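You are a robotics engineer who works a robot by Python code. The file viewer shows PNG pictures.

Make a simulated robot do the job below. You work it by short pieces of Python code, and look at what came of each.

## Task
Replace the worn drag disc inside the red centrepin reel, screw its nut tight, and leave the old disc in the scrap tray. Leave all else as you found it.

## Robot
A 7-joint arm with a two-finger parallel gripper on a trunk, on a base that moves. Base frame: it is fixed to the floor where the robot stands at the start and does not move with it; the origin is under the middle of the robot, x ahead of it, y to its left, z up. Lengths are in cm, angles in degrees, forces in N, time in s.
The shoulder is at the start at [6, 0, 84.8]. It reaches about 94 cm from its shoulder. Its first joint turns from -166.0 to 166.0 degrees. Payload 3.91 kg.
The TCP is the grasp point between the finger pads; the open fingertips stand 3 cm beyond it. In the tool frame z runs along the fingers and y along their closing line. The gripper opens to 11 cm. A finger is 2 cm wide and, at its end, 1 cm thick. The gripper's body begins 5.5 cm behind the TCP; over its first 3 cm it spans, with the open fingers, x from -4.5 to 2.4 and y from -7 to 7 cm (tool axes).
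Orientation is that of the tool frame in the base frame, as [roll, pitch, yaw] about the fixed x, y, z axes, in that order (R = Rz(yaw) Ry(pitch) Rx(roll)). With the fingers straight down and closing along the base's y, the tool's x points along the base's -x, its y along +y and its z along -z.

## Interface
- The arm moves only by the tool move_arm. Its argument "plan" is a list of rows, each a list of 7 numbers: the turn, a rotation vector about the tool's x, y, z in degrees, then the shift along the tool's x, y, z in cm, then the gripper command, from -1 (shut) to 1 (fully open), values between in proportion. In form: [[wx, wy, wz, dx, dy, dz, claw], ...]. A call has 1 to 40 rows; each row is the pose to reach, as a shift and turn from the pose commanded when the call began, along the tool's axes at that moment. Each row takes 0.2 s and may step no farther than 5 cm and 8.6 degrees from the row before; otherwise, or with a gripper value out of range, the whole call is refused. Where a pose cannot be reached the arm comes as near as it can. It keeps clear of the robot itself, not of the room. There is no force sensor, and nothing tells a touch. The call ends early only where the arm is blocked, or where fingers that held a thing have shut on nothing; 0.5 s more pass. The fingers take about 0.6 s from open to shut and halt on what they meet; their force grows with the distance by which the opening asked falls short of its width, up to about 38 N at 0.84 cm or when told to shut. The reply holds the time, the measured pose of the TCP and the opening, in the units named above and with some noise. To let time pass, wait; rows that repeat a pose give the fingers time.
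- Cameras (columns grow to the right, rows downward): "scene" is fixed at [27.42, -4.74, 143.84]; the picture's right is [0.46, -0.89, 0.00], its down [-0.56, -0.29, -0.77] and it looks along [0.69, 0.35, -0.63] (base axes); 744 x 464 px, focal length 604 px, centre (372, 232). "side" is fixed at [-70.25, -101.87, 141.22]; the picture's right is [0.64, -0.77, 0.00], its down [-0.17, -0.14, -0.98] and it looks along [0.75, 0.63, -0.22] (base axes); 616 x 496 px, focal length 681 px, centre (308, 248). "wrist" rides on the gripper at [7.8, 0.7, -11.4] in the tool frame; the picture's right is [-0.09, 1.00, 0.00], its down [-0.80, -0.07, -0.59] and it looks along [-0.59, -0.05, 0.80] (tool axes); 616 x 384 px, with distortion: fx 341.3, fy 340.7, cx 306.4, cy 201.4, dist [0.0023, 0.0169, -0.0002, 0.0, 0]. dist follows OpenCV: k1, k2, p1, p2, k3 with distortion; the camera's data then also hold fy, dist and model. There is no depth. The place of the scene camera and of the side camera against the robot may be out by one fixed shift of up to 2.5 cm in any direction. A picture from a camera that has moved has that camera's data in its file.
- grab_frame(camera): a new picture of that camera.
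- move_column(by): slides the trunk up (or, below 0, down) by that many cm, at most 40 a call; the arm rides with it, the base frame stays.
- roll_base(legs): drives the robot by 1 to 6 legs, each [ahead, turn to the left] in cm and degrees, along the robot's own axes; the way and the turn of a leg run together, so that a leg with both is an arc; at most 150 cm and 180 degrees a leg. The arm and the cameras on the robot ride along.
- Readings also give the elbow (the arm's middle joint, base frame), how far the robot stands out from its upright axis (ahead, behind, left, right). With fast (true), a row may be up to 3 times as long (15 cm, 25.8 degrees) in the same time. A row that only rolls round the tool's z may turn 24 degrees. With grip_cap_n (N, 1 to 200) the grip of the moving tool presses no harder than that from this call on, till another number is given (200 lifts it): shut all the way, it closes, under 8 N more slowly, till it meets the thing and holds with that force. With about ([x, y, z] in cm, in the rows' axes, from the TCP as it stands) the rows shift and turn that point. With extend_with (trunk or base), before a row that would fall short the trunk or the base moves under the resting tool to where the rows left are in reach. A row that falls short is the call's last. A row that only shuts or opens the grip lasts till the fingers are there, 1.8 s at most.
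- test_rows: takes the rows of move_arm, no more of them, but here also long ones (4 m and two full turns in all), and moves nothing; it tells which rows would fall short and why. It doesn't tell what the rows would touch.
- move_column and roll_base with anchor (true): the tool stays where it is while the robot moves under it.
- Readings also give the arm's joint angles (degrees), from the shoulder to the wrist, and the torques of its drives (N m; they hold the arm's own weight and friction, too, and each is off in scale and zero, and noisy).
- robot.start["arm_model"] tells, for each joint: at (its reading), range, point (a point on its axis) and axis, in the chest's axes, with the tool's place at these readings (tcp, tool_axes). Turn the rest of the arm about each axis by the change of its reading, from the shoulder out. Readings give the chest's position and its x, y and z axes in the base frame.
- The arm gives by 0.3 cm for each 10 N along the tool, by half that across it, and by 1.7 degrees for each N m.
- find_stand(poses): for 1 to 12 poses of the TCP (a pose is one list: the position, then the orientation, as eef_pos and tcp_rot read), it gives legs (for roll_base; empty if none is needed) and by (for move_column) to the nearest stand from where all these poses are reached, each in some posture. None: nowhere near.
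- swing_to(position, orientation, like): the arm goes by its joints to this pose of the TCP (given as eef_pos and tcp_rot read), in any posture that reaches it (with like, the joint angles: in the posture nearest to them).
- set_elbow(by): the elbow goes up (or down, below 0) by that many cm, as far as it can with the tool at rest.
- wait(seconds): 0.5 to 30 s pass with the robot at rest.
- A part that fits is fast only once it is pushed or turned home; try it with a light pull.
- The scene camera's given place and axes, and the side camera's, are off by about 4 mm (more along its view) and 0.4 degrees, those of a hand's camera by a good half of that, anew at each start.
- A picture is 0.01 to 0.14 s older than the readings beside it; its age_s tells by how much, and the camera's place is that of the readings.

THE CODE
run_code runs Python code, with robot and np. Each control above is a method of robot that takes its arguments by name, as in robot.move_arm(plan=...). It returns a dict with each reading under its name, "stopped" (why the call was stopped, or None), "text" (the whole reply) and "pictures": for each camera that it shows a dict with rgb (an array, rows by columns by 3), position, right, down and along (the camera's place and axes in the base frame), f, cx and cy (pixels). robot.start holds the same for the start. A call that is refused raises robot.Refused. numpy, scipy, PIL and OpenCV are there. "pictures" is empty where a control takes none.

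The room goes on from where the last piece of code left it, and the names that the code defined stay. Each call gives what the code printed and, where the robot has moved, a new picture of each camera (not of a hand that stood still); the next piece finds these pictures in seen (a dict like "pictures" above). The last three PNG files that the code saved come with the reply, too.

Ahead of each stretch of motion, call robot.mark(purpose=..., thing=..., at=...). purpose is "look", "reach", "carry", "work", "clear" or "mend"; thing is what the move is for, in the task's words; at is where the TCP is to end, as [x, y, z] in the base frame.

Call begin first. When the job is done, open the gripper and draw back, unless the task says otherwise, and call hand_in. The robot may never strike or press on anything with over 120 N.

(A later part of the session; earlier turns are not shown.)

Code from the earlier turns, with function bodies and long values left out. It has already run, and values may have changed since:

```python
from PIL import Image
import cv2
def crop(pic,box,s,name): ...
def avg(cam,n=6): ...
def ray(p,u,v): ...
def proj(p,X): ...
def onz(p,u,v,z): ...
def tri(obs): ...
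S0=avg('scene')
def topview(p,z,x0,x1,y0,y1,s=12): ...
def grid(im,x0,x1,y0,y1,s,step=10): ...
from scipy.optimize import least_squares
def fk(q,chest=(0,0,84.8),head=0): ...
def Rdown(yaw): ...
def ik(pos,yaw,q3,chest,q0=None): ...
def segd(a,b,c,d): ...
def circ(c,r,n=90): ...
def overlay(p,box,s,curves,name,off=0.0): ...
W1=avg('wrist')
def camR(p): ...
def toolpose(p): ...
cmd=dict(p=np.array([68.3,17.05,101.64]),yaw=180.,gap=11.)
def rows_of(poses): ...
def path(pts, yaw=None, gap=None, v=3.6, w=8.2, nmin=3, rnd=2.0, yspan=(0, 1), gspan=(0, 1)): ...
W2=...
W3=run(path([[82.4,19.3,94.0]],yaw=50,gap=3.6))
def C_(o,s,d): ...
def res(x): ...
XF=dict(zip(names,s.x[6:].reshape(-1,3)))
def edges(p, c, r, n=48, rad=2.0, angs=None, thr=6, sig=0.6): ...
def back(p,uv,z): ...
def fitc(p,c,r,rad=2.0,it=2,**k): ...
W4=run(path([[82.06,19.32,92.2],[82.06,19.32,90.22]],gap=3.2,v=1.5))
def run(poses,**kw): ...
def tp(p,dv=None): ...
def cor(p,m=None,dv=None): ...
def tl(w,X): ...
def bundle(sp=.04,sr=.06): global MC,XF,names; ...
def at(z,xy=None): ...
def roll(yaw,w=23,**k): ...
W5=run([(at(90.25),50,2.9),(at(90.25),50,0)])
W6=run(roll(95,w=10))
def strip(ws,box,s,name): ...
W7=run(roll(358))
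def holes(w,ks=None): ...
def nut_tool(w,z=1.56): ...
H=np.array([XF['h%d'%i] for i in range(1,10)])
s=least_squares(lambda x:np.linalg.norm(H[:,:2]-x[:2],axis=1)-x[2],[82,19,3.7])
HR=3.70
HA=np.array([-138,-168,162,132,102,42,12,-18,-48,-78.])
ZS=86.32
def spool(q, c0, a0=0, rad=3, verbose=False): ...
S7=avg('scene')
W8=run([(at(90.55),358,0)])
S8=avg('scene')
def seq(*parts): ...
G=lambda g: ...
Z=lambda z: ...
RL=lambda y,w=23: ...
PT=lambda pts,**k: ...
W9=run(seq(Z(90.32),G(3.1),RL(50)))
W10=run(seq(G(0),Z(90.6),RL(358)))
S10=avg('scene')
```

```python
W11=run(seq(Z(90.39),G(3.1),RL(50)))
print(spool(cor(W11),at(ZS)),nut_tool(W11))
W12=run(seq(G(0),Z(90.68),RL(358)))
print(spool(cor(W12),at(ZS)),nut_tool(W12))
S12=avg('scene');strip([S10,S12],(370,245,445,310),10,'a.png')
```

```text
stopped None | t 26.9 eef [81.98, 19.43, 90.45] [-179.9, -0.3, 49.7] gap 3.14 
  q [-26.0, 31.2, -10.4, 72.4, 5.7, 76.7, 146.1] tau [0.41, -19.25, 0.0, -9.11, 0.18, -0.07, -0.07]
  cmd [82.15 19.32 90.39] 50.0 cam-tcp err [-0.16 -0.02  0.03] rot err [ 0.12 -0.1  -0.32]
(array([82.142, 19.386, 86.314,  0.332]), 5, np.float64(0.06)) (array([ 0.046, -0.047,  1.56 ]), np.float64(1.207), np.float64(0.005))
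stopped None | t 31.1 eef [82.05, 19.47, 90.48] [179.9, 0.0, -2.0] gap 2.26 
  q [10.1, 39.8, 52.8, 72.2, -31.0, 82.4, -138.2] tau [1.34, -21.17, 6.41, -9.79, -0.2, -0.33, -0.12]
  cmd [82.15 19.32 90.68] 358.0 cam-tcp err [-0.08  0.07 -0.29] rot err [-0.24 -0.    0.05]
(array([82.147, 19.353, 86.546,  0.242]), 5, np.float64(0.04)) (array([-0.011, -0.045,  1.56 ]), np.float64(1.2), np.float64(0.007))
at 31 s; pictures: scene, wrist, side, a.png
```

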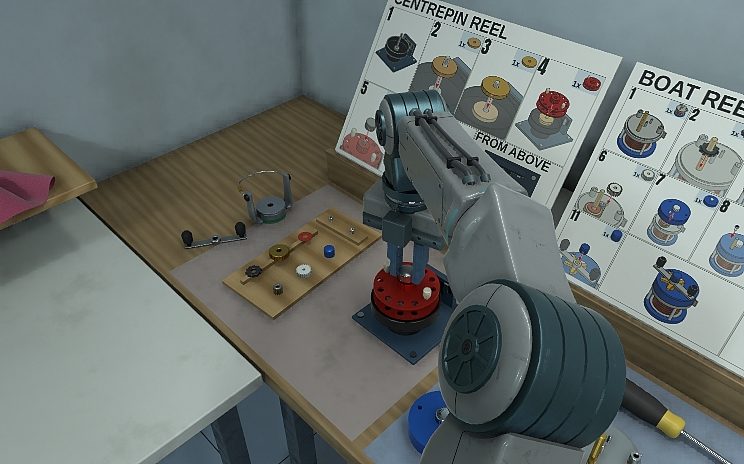

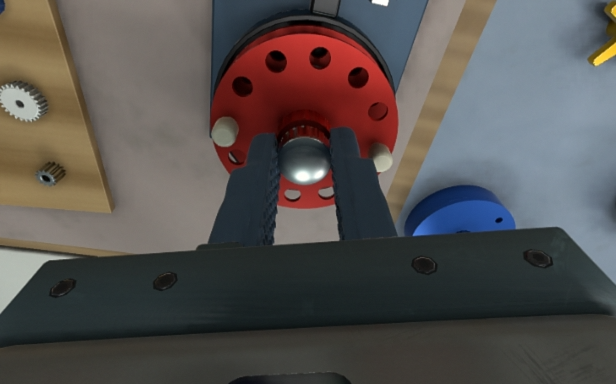

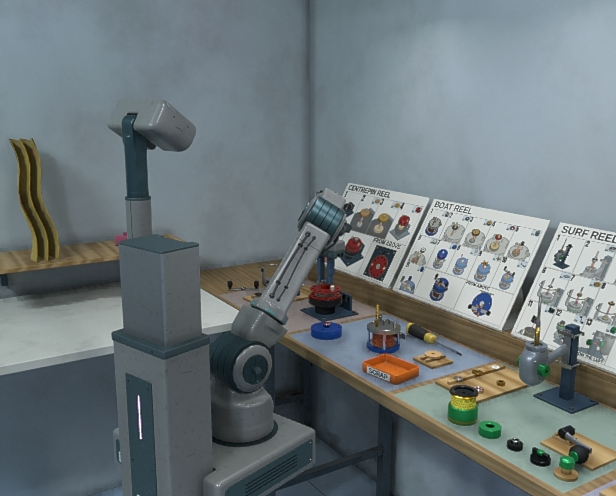

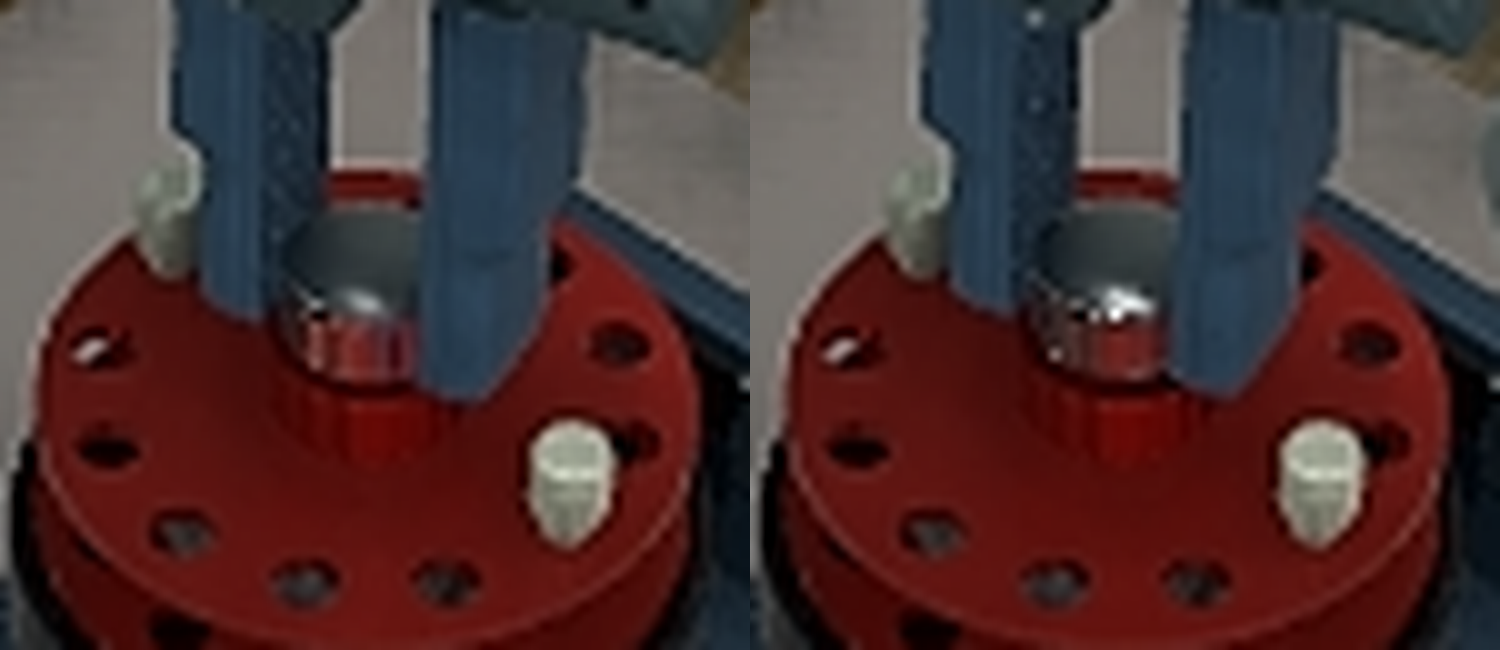

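```python
W13=run(seq(Z(90.46),G(3.1),RL(50)))
print(spool(cor(W13),at(ZS)),nut_tool(W13))
W14=run(seq(G(0),Z(90.76),RL(358)))
print(spool(cor(W14),at(ZS)),nut_tool(W14))
S14=avg('scene');strip([S12,S14],(370,245,445,310),10,'a.png')
```

```text
stopped None | t 35.4 eef [81.93, 19.48, 90.64] [-179.8, 0.1, 49.8] gap 3.05 
  q [-25.2, 31.4, -9.2, 72.0, 5.1, 77.1, 146.4] tau [0.58, -19.07, -0.01, -8.72, 0.14, 0.09, -0.09]
  cmd [82.15 19.32 90.46] 50.0 cam-tcp err [-0.14  0.01  0.09] rot err [-0.01  0.27 -0.18]
(array([82.125, 19.348, 86.251,  0.186]), 6, np.float64(0.09)) (array([ 0.028, -0.05 ,  1.56 ]), np.float64(1.201), np.float64(0.005))
stopped None | t 39.7 eef [82.02, 19.39, 90.68] [180.0, 0.2, -1.8] gap 2.26 
  q [10.3, 40.0, 53.5, 71.8, -31.4, 82.9, -138.2] tau [0.43, -19.06, 5.64, -8.06, 0.25, 0.08, -0.04]
  cmd [82.15 19.32 90.76] 358.0 cam-tcp err [-0.06  0.1   0.  ] rot err [0.03 0.17 0.2 ]
(array([82.176, 19.315, 86.372, -0.095]), 5, np.float64(0.03)) (array([ 0.051, -0.054,  1.56 ]), np.float64(1.189), np.float64(0.007))
at 40 s; pictures: scene, wrist, side, a.png
```

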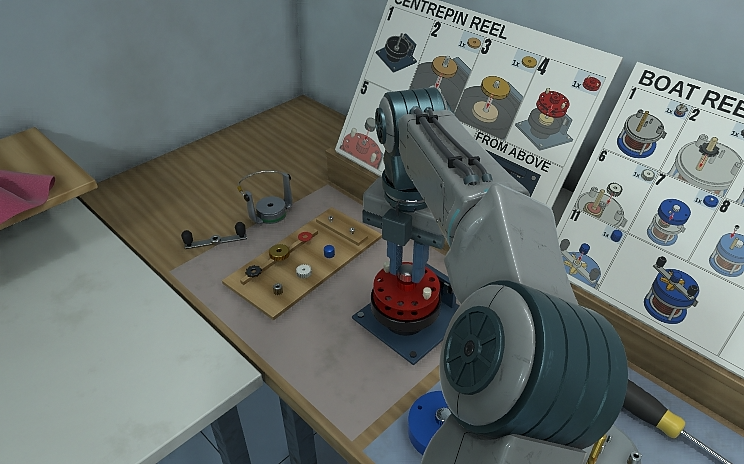

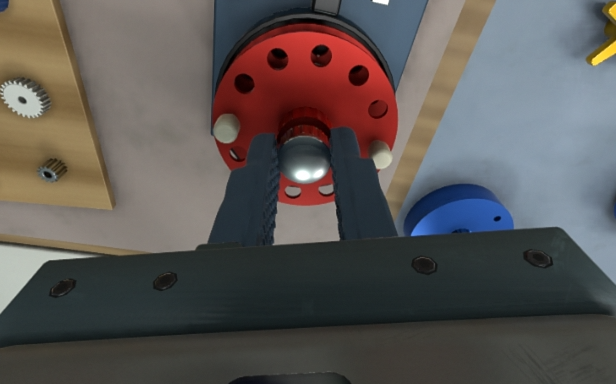

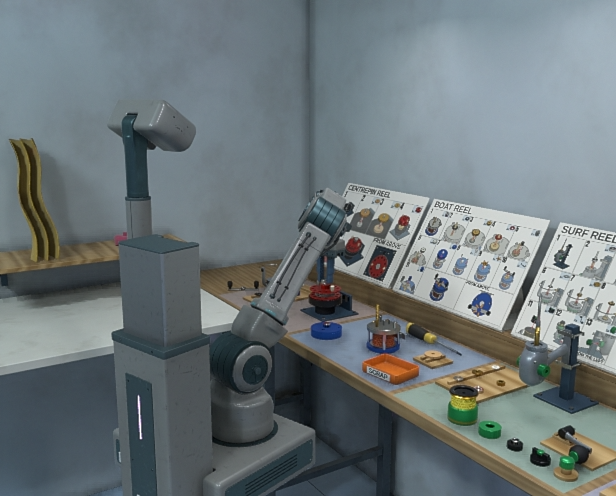

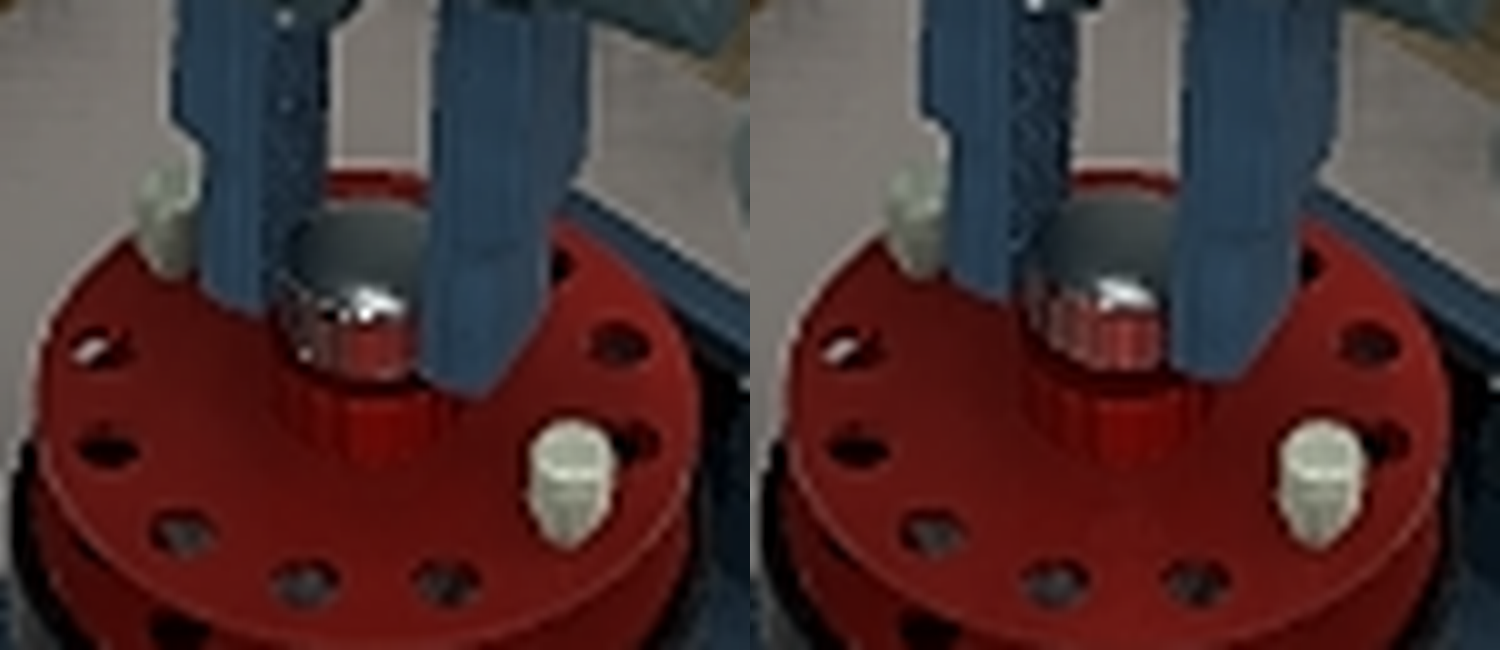

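```python
def tiles(items,h=12,s=16,name='a.png',nc=4):
    ims=[]
    for w,u,v in items:
        u0,v0=int(round(u))-h,int(round(v))-h
        im=np.array(Image.fromarray(w['rgb']).crop((u0,v0,u0+2*h,v0+2*h)).resize((2*h*s,2*h*s),Image.BICUBIC))
        cv2.drawMarker(im,(int((u-u0)*s),int((v-v0)*s)),(0,255,0),0,10,1);cv2.putText(im,'%d,%d'%(u0,v0),(2,14),0,.5,(255,255,0));ims.append(im)
    while len(ims)%nc: ims.append(ims[0]*0)
    Image.fromarray(np.vstack([np.hstack(ims[i:i+nc]) for i in range(0,len(ims),nc)])).save(name)
it=[(W2,90,33.8),(W6,20,141),(W2,96.7,12.5),(W6,15,119),(W2,394.6,217.5),(W3,533,99),(W4,568,115),(W3,531,79)]
tiles(it)
print(tri([(cor(w),u,v) for w,u,v in it[0:2]]),tri([(cor(w),u,v) for w,u,v in it[2:4]]),tri([(cor(w),u,v) for w,u,v in it[4:7]]))
# plane sweep on the strip between the mats
for z in np.arange(77.9,79.3,.1):
    T=[topview(cor(w),z,72,80,8.5,13.5,20).astype(float) for w in (W1,W2,W6,W14)]
    T=[(t[...,0]-t[...,2])/t.sum(2) for t in T];T=[(t-t.mean())/t.std() for t in T]
    print(round(z,1),[round((T[i]*T[j]).mean(),3) for i,j in ((0,1),(0,2),(1,3),(2,3))])
Image.fromarray(grid(topview(cor(W1),78.6,58,92,0,44,25),58,92,0,44,25,5)).save('b.png')
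```

```text
(array([61.16, 15.26, 78.51]), [0.01, 0.01]) (array([61.92, 17.1 , 78.79]), [0.02, 0.02]) (array([93.65,  4.71, 78.53]), [0.01, 0.01, 0.01])
77.9 [np.float64(0.756), np.float64(0.196), np.float64(0.67), np.float64(0.26)]
78.0 [np.float64(0.782), np.float64(0.21), np.float64(0.681), np.float64(0.263)]
78.1 [np.float64(0.805), np.float64(0.224), np.float64(0.692), np.float64(0.267)]
78.2 [np.float64(0.825), np.float64(0.239), np.float64(0.703), np.float64(0.272)]
78.3 [np.float64(0.843), np.float64(0.255), np.float64(0.715), np.float64(0.277)]
78.4 [np.float64(0.856), np.float64(0.271), np.float64(0.727), np.float64(0.285)]
78.5 [np.float64(0.866), np.float64(0.288), np.float64(0.74), np.float64(0.294)]
78.6 [np.float64(0.871), np.float64(0.305), np.float64(0.752), np.float64(0.305)]
78.7 [np.float64(0.872), np.float64(0.321), np.float64(0.764), np.float64(0.317)]
78.8 [np.float64(0.87), np.float64(0.338), np.float64(0.774), np.float64(0.33)]
78.9 [np.float64(0.864), np.float64(0.354), np.float64(0.783), np.float64(0.344)]
79.0 [np.float64(0.854), np.float64(0.369), np.float64(0.79), np.float64(0.358)]
79.1 [np.float64(0.842), np.float64(0.379), np.float64(0.797), np.float64(0.372)]
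79.2 [np.float64(0.826), np.float64(0.384), np.float64(0.802), np.float64(0.386)]
at 40 s; pictures: a.png, b.png
```

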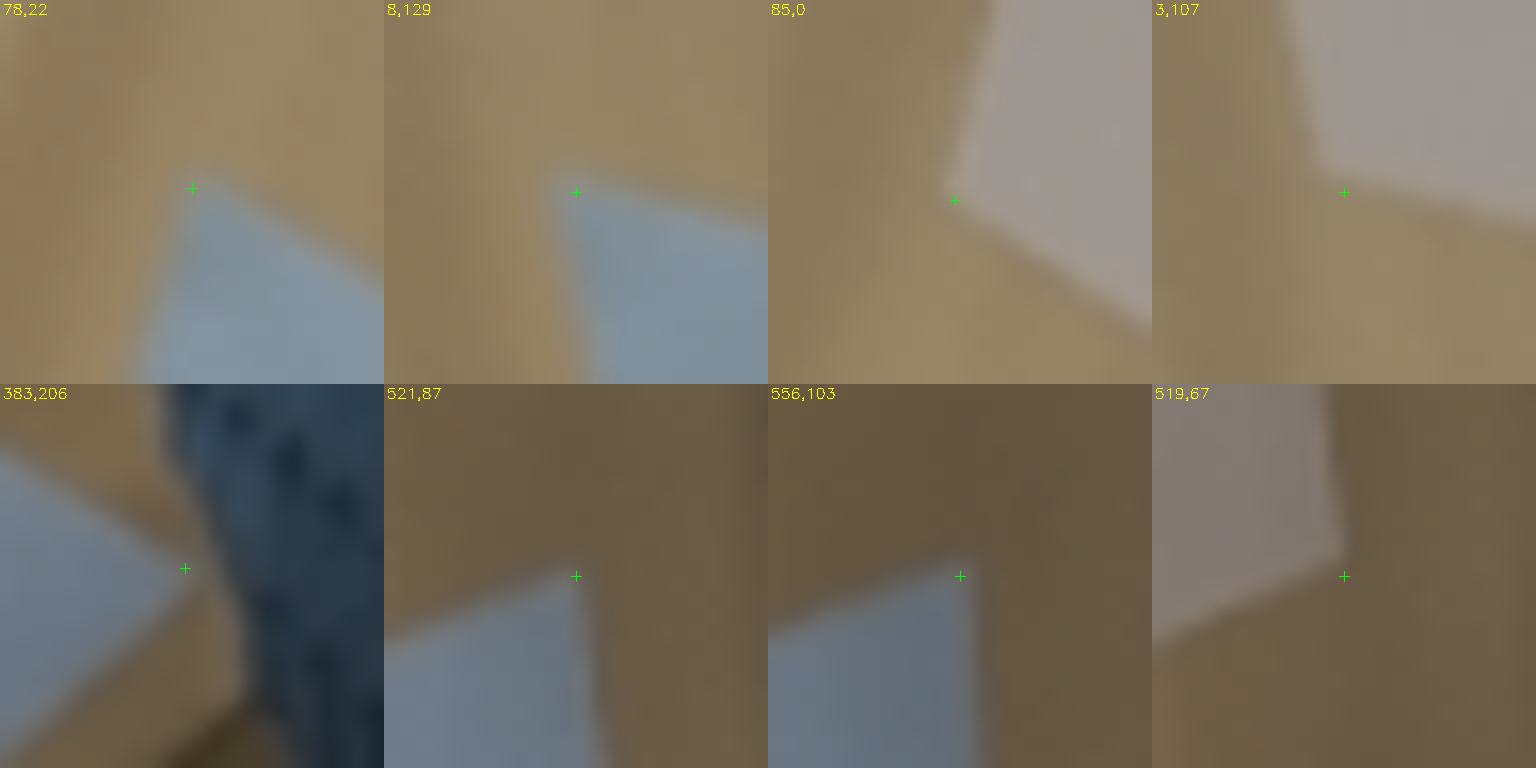

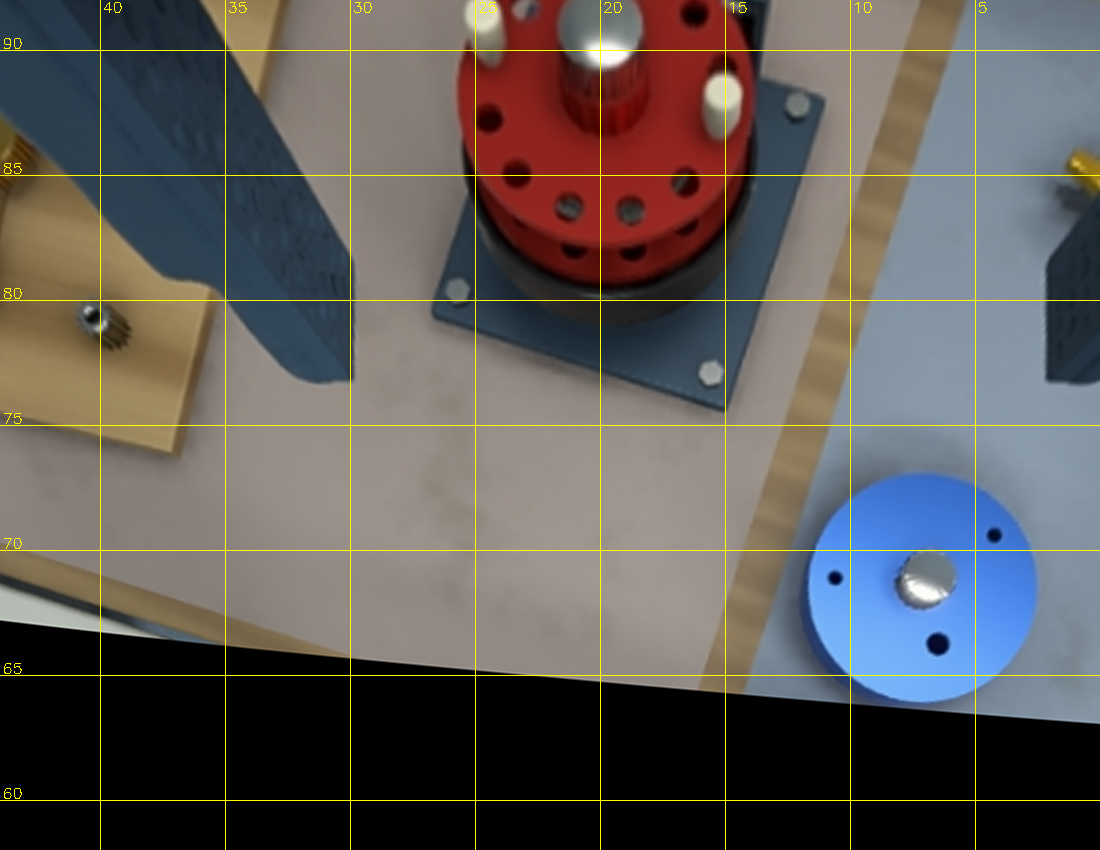

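```python
it=[(W2,90,32.5),(W6,18.2,139.75),(W2,95.9,12.5),(W6,13.6,117.75),(W2,395.5,218.25),(W3,533.06,98.1),(W4,568.9,113.9)]
print(tri([(cor(w),u,v) for w,u,v in it[0:2]]),tri([(cor(w),u,v) for w,u,v in it[2:4]]),tri([(cor(w),u,v) for w,u,v in it[4:7]]))
ZM=78.55;PN=np.array([66.8,23.0]);PS=np.array([72.3,30.0]);PB=np.array([70.6,18.0])
robot.mark(purpose='carry',thing='nut of the red centrepin reel',at=at(ZM+2.7,PN).tolist())
W15=run(path([at(93.6),at(92.0,[74,21.3]),at(86,PN),at(81.65,PN)],v=3.0,rnd=1.4))
print(nut_tool(W15))
S15=avg('scene');crop(S15,(270,240,470,420),6,'a.png');crop(W15,(180,0,440,240),4.5,'b.png')
```

```text
(array([61.25, 15.44, 78.69]), [0.02, 0.02]) (array([61.81, 17.11, 78.71]), [0.03, 0.03]) (array([93.69,  4.81, 78.65]), [0.07, 0.06, 0.02])
stopped None | t 42.3 eef [66.62, 23.06, 81.69] [180.0, 0.2, -1.9] gap 2.26 
  q [14.2, 27.0, 56.8, 109.0, -26.3, 58.4, -124.0] tau [1.43, -13.55, 4.72, -7.47, 0.05, -0.06, -0.15]
  cmd [66.8  23.   81.65] 358.0 cam-tcp err [-0.15  0.05  0.01] rot err [0.05 0.11 0.01]
(array([-0.134,  0.008,  1.56 ]), np.float64(1.288), np.float64(0.009))
at 42 s; pictures: scene, wrist, side, a.png, b.png
```

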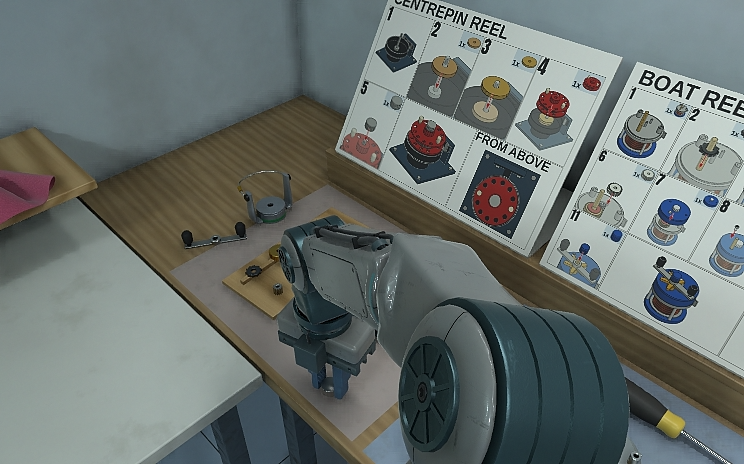

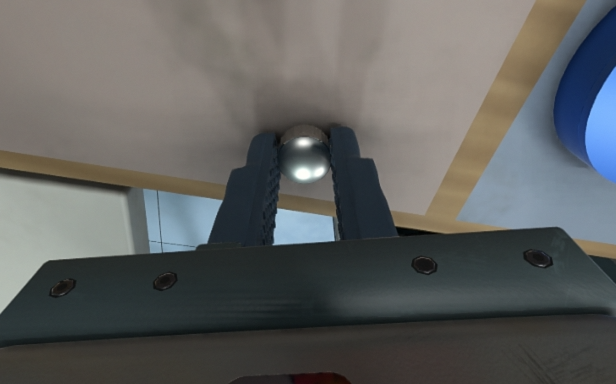

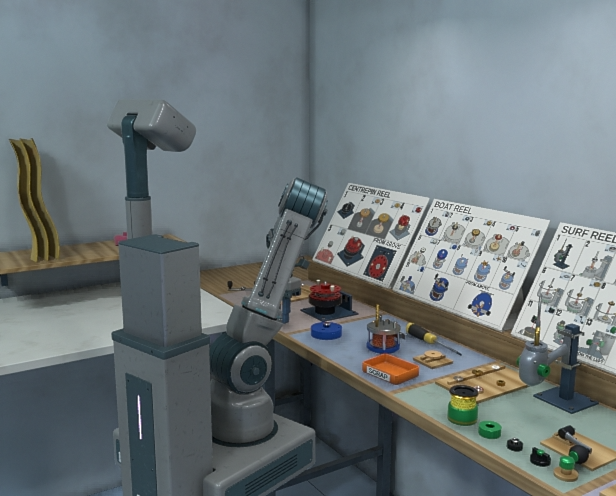

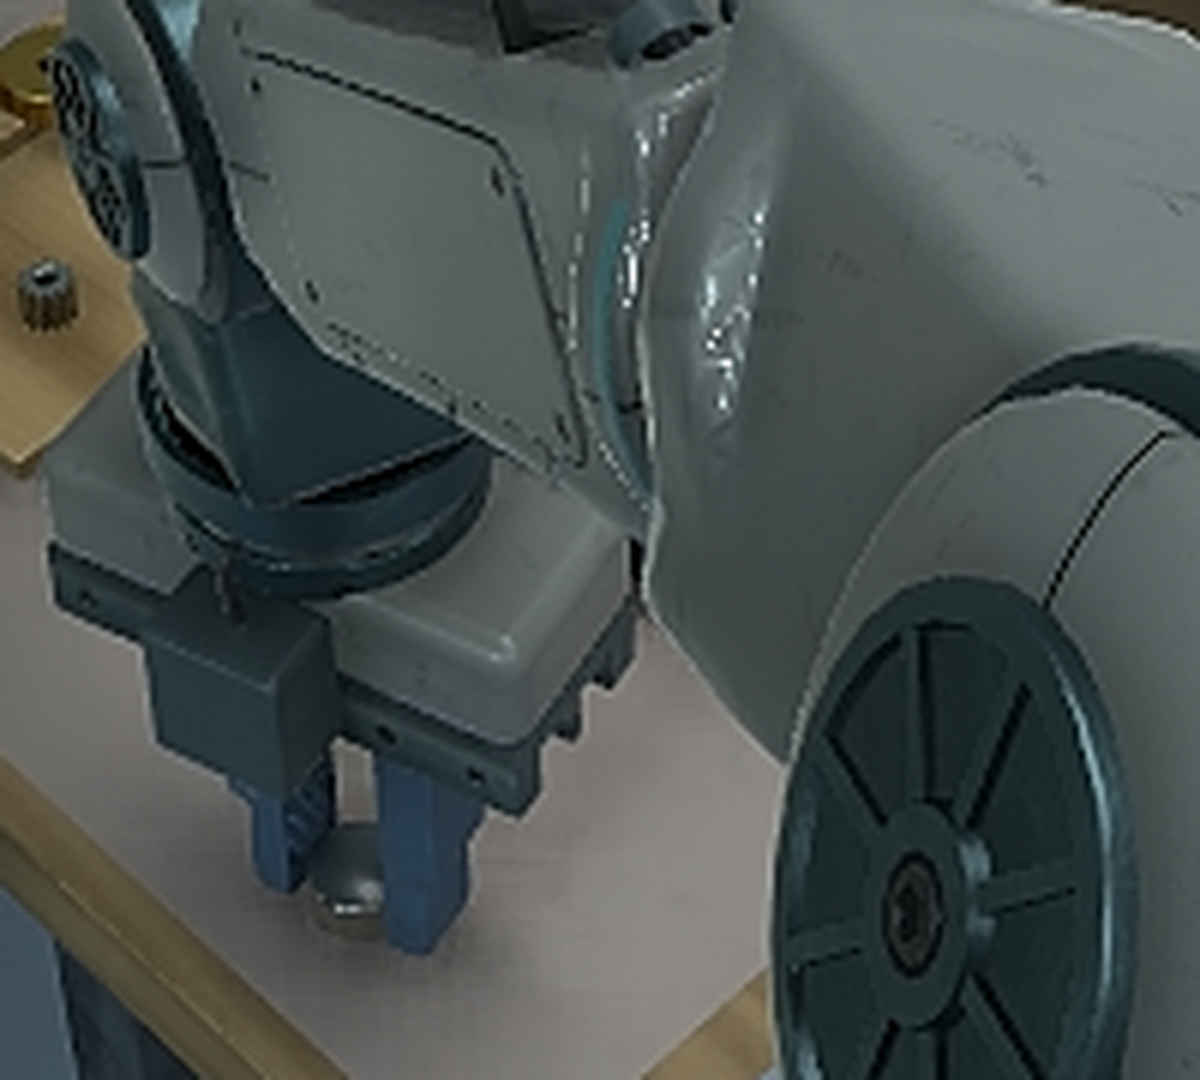

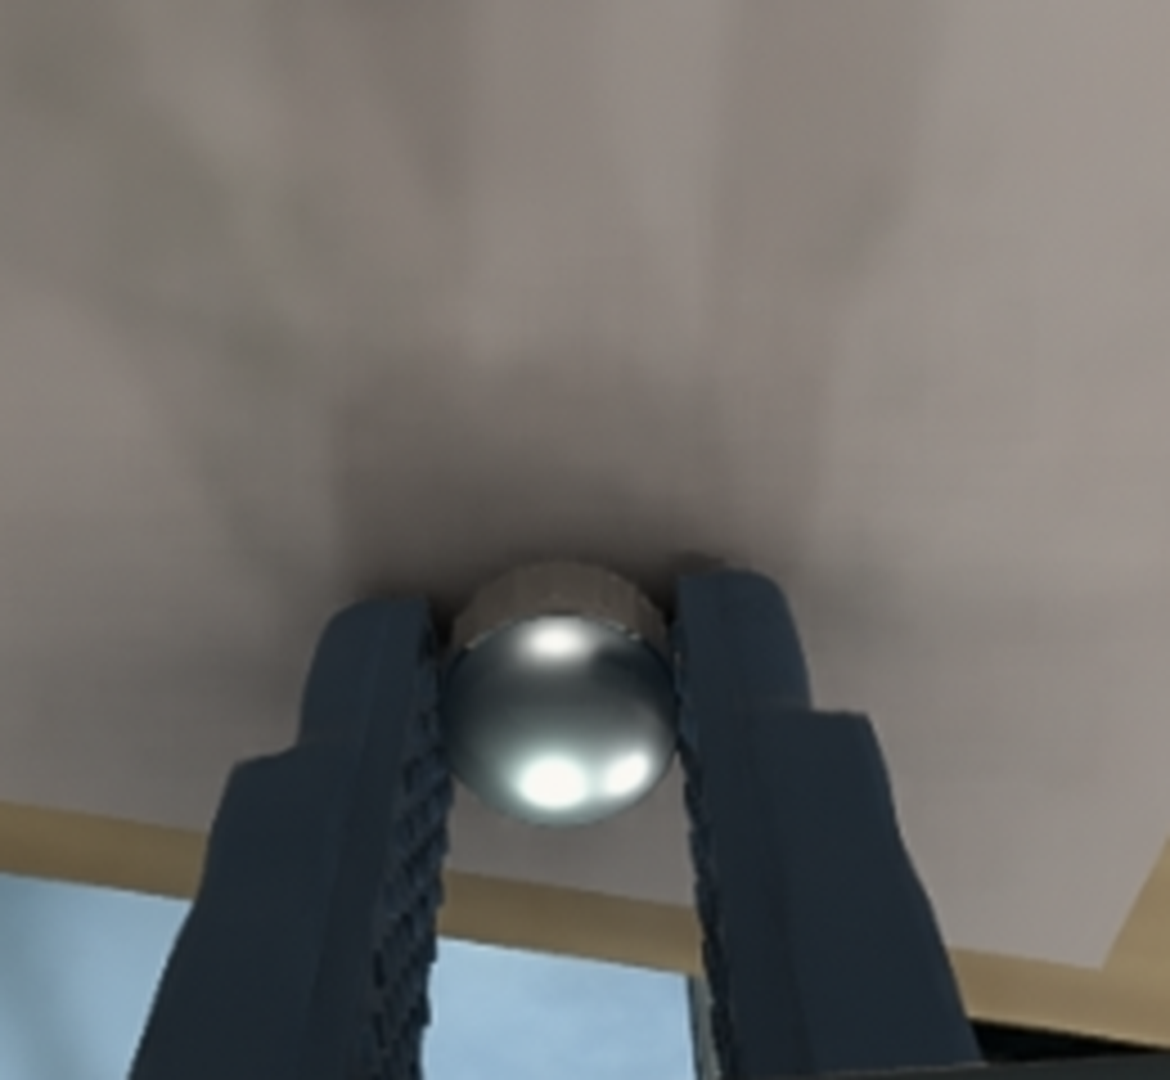

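```python
ZM=78.68
W16=run(seq(Z(81.36),G(3.7)))
robot.mark(purpose='reach',thing='red spool of the centrepin reel',at=at(89.02).tolist())
W17=run(path([at(86,PN),at(92.5,[73,21.5]),at(93.4),at(91.6)],yaw=305,v=3.3,rnd=1.5,yspan=(.1,.9)))
print(spool(cor(W17),at(ZS)))
S17=avg('scene');crop(S17,(290,230,470,410),6,'a.png');strip([W16,W17],(200,10,420,230),3.5,'b.png')
```

```text
stopped None | t 42.9 eef [66.51, 23.12, 81.33] [180.0, 0.2, -1.9] gap 3.72 
  q [13.9, 27.2, 56.6, 109.2, -26.7, 57.9, -123.7] tau [0.87, -13.23, 4.63, -7.41, 0.08, 0.01, -0.11]
  cmd [66.8  23.   81.36] 358.0 cam-tcp err [-0.18  0.1  -0.06] rot err [0.05 0.13 0.01]
stopped None | t 45.4 eef [82.02, 19.29, 91.61] [179.9, 0.0, -55.1] gap 3.72 
  q [4.4, 36.0, 41.4, 70.5, -23.3, 81.6, -90.2] tau [1.14, -19.54, 4.54, -8.11, 0.06, -0.04, -0.07]
  cmd [82.15 19.32 91.6 ] 305.0 cam-tcp err [-0.    0.01  0.04] rot err [-0.18 -0.02 -0.2 ]
(array([82.065, 19.412, 86.362,  0.338]), 5, np.float64(0.05))
at 45 s; pictures: scene, wrist, side, a.png, b.png
```

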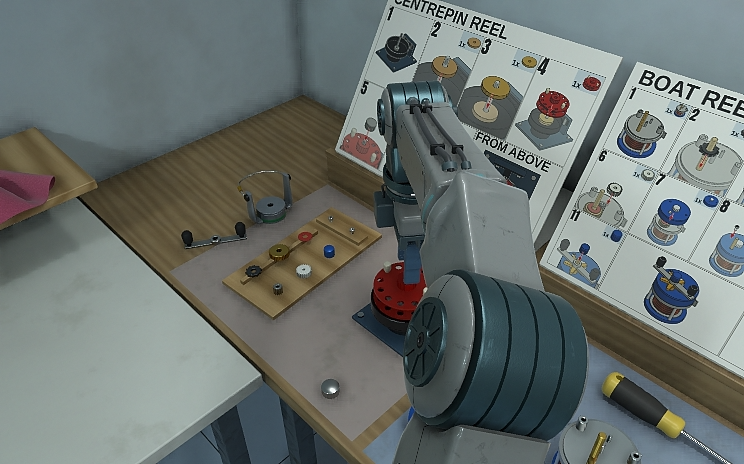

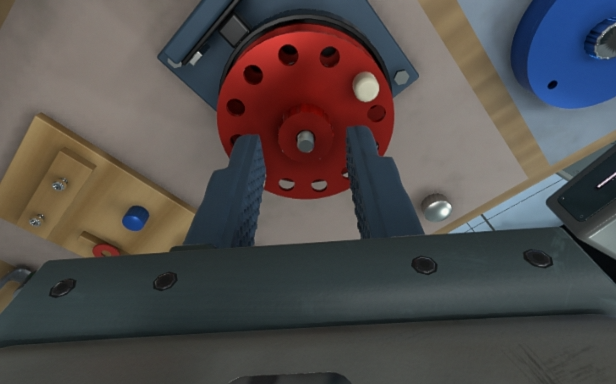

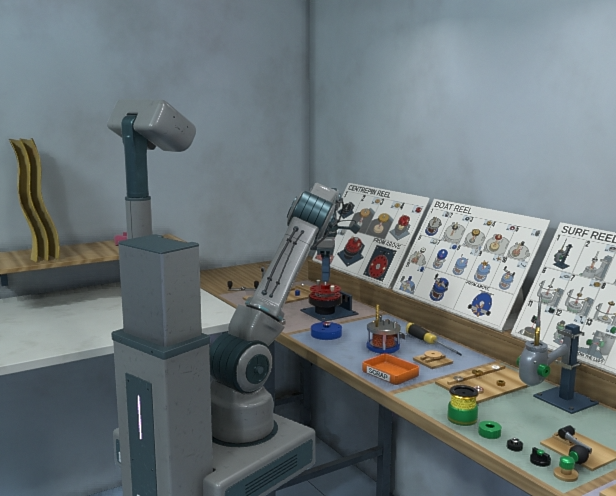

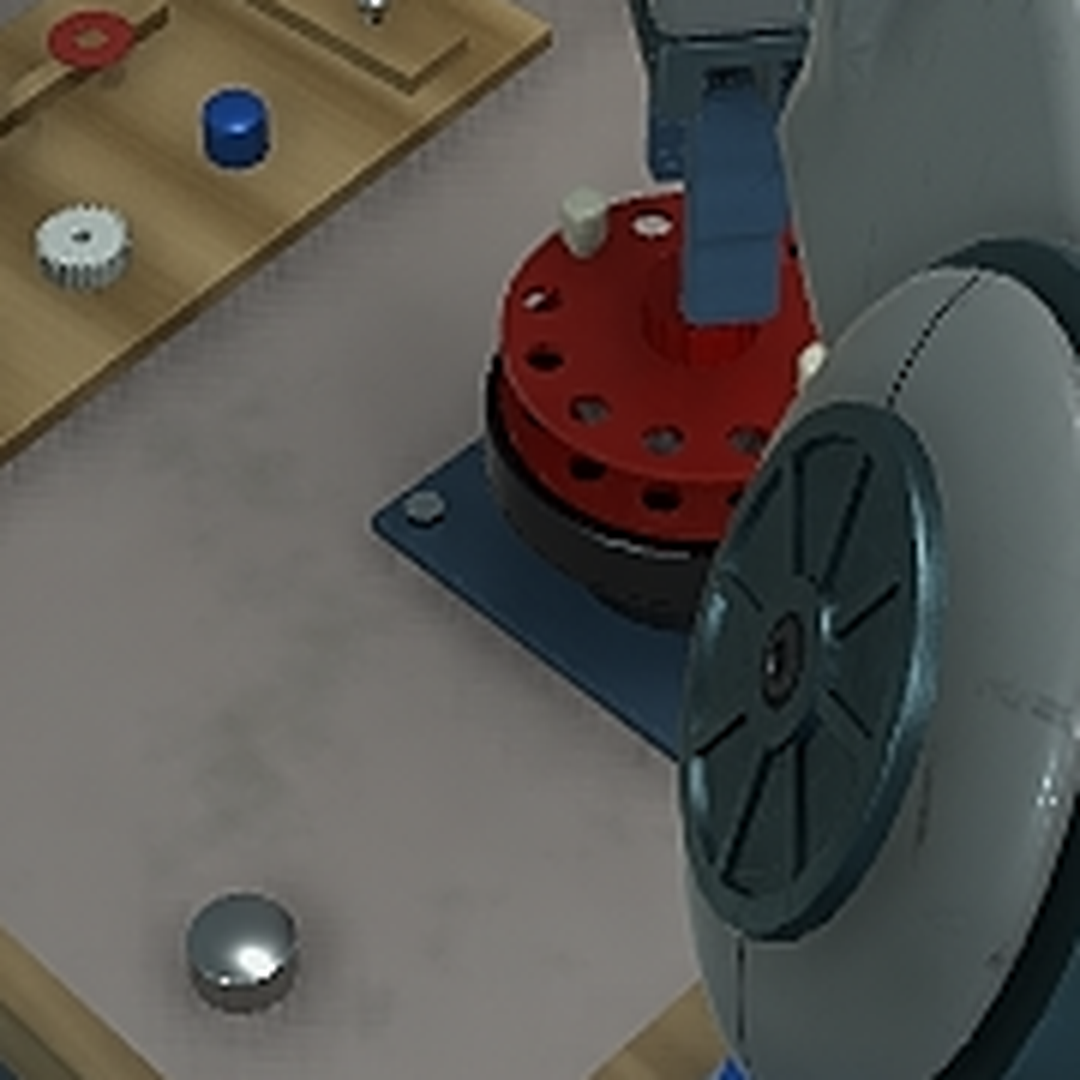

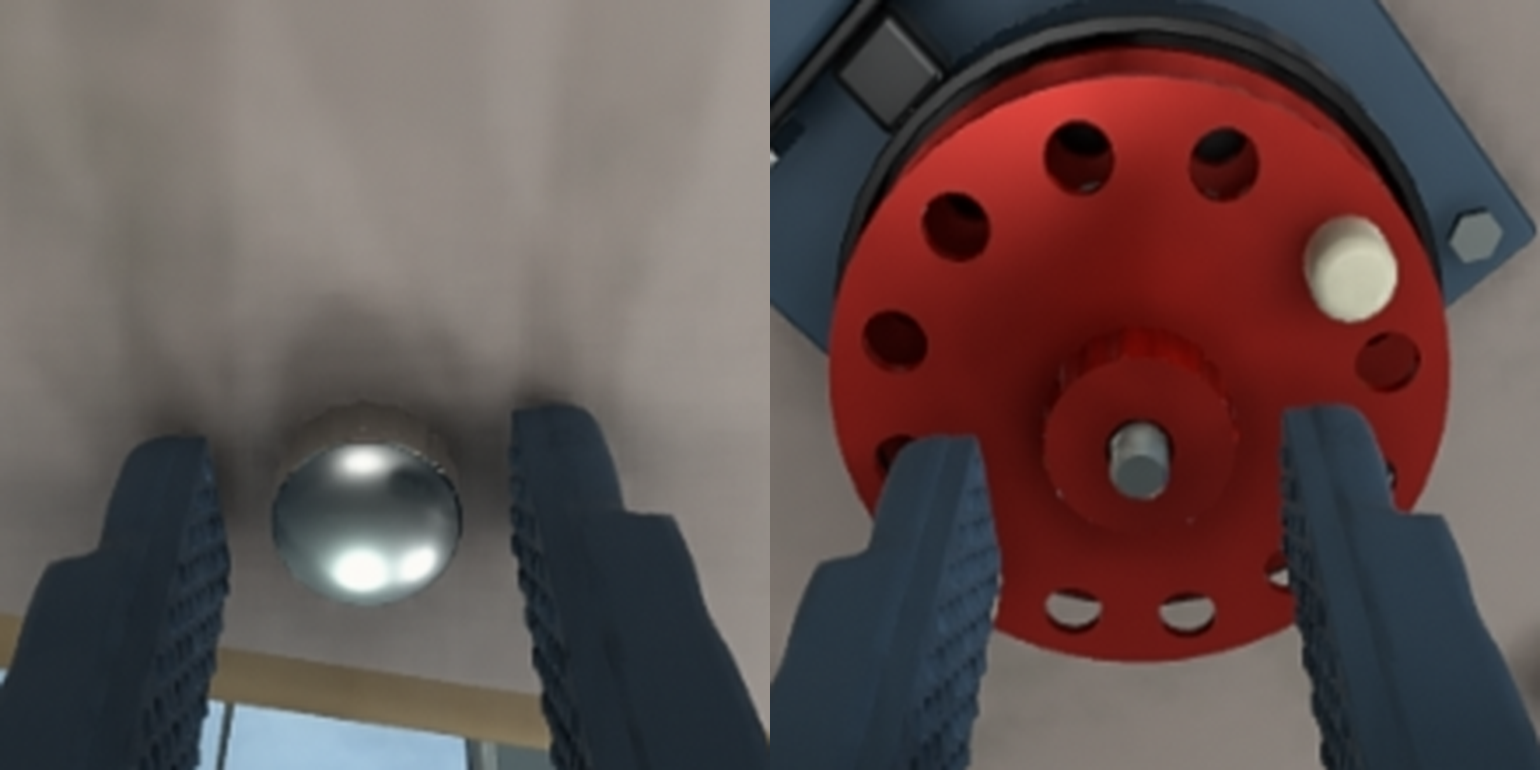

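```python
W18=run(path([at(89.05,[82.13,19.35])],v=1.4))
sp=spool(cor(W18),at(ZS));print(sp,tl(W18,sp[0][:3]))
if np.linalg.norm(sp[0][:2]-cmd['p'][:2])<.15:
    W19=run(seq(G(0)));print(spool(cor(W19),at(ZS)))
    strip([W18,W19],(190,10,430,240),3.2,'b.png')
crop(W17,(270,100,345,175),13,'a.png')
```

```text
stopped None | t 46.6 eef [82.0, 19.41, 89.04] [180.0, -0.1, -55.1] gap 3.72 
  q [4.8, 36.5, 41.0, 74.1, -23.7, 77.8, -89.5] tau [0.65, -19.38, 4.5, -7.84, 0.04, -0.02, -0.08]
  cmd [82.13 19.35 89.05] 305.0 cam-tcp err [-0.18  0.07  0.07] rot err [-0.05  0.01 -0.07]
(array([82.159, 19.344, 86.389,  0.233]), 4, np.float64(0.02)) [ 0.022 -0.02   2.661]
stopped None | t 47.2 eef [82.0, 19.43, 89.04] [180.0, -0.1, -55.1] gap 2.73 
  q [4.7, 36.6, 41.0, 74.1, -23.7, 77.8, -89.4] tau [0.72, -18.97, 4.4, -8.15, 0.07, 0.0, -0.11]
  cmd [82.13 19.35 89.05] 305.0 cam-tcp err [-0.18  0.09  0.07] rot err [-0.06  0.01 -0.07]
(array([82.185, 19.331, 86.401,  0.223]), 5, np.float64(0.04))
at 47 s; pictures: scene, wrist, side, b.png, a.png
```

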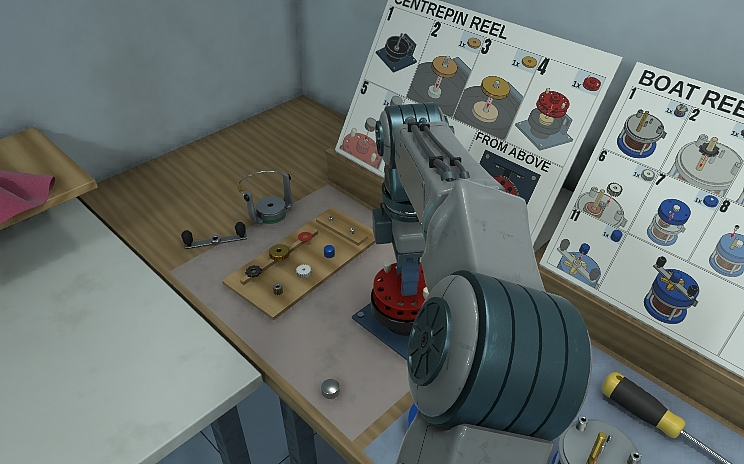

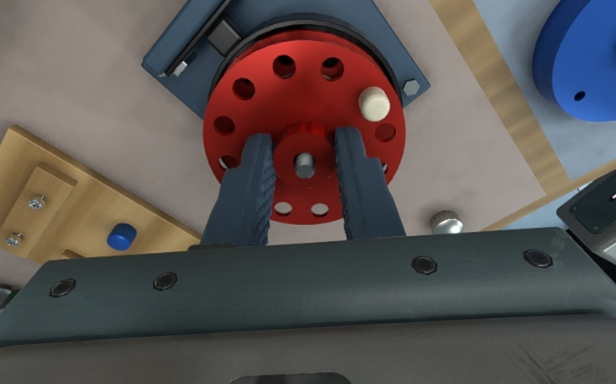

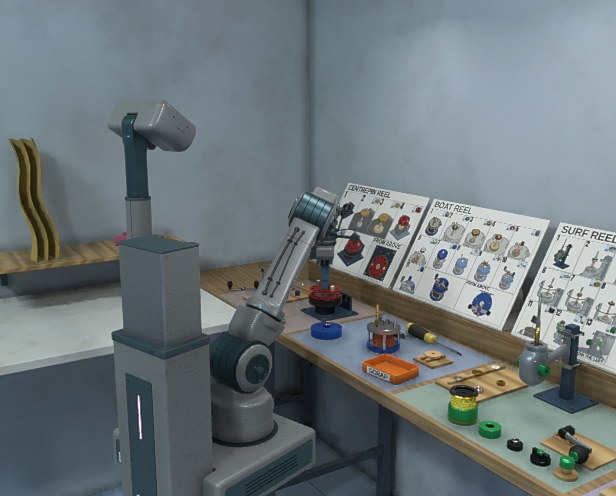

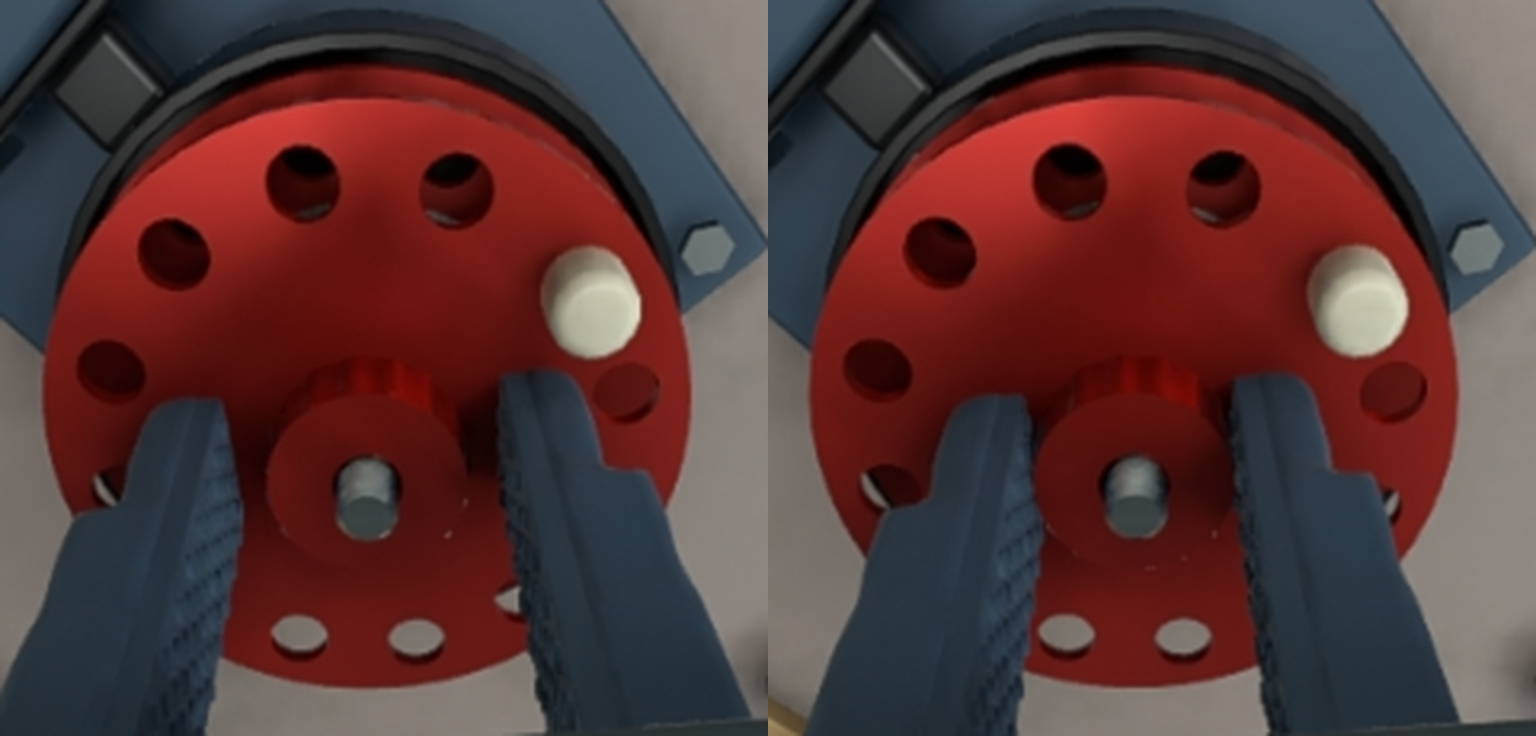

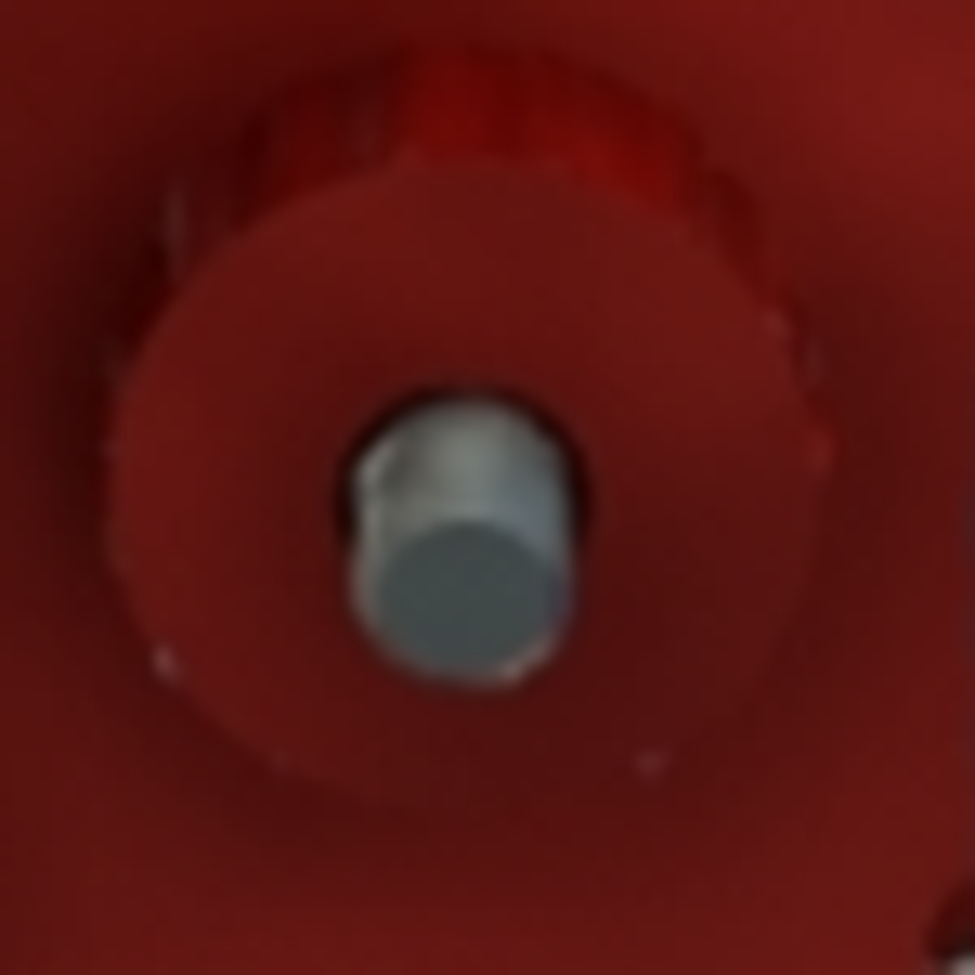

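```python
robot.mark(purpose='carry',thing='red spool of the centrepin reel',at=at(83.8,PS).tolist())
W20=run(path([at(95.6,[82.14,19.34])],v=1.3))
print(spool(cor(W20),at(ZS+6.6)))
D20=avg('side',8);S20=avg('scene')
crop(D20,(295,250,365,325),13,'a.png');crop(W20,(150,0,460,240),4,'b.png');crop(S20,(340,190,460,350),6,'c.png')
```

```text
stopped None | t 49.0 eef [81.97, 19.3, 95.56] [180.0, -0.1, -55.1] gap 2.72 
  q [3.1, 35.2, 41.3, 64.8, -22.5, 87.5, -91.3] tau [0.58, -19.39, 4.27, -8.68, 0.1, 0.12, -0.06]
  cmd [82.14 19.34 95.6 ] 305.0 cam-tcp err [-0.17  0.12  0.02] rot err [-0.09 -0.01 -0.1 ]
(array([82.196, 19.319, 92.954,  0.217]), 5, np.float64(0.05))
at 49 s; pictures: scene, wrist, side, a.png, b.png, c.png
```

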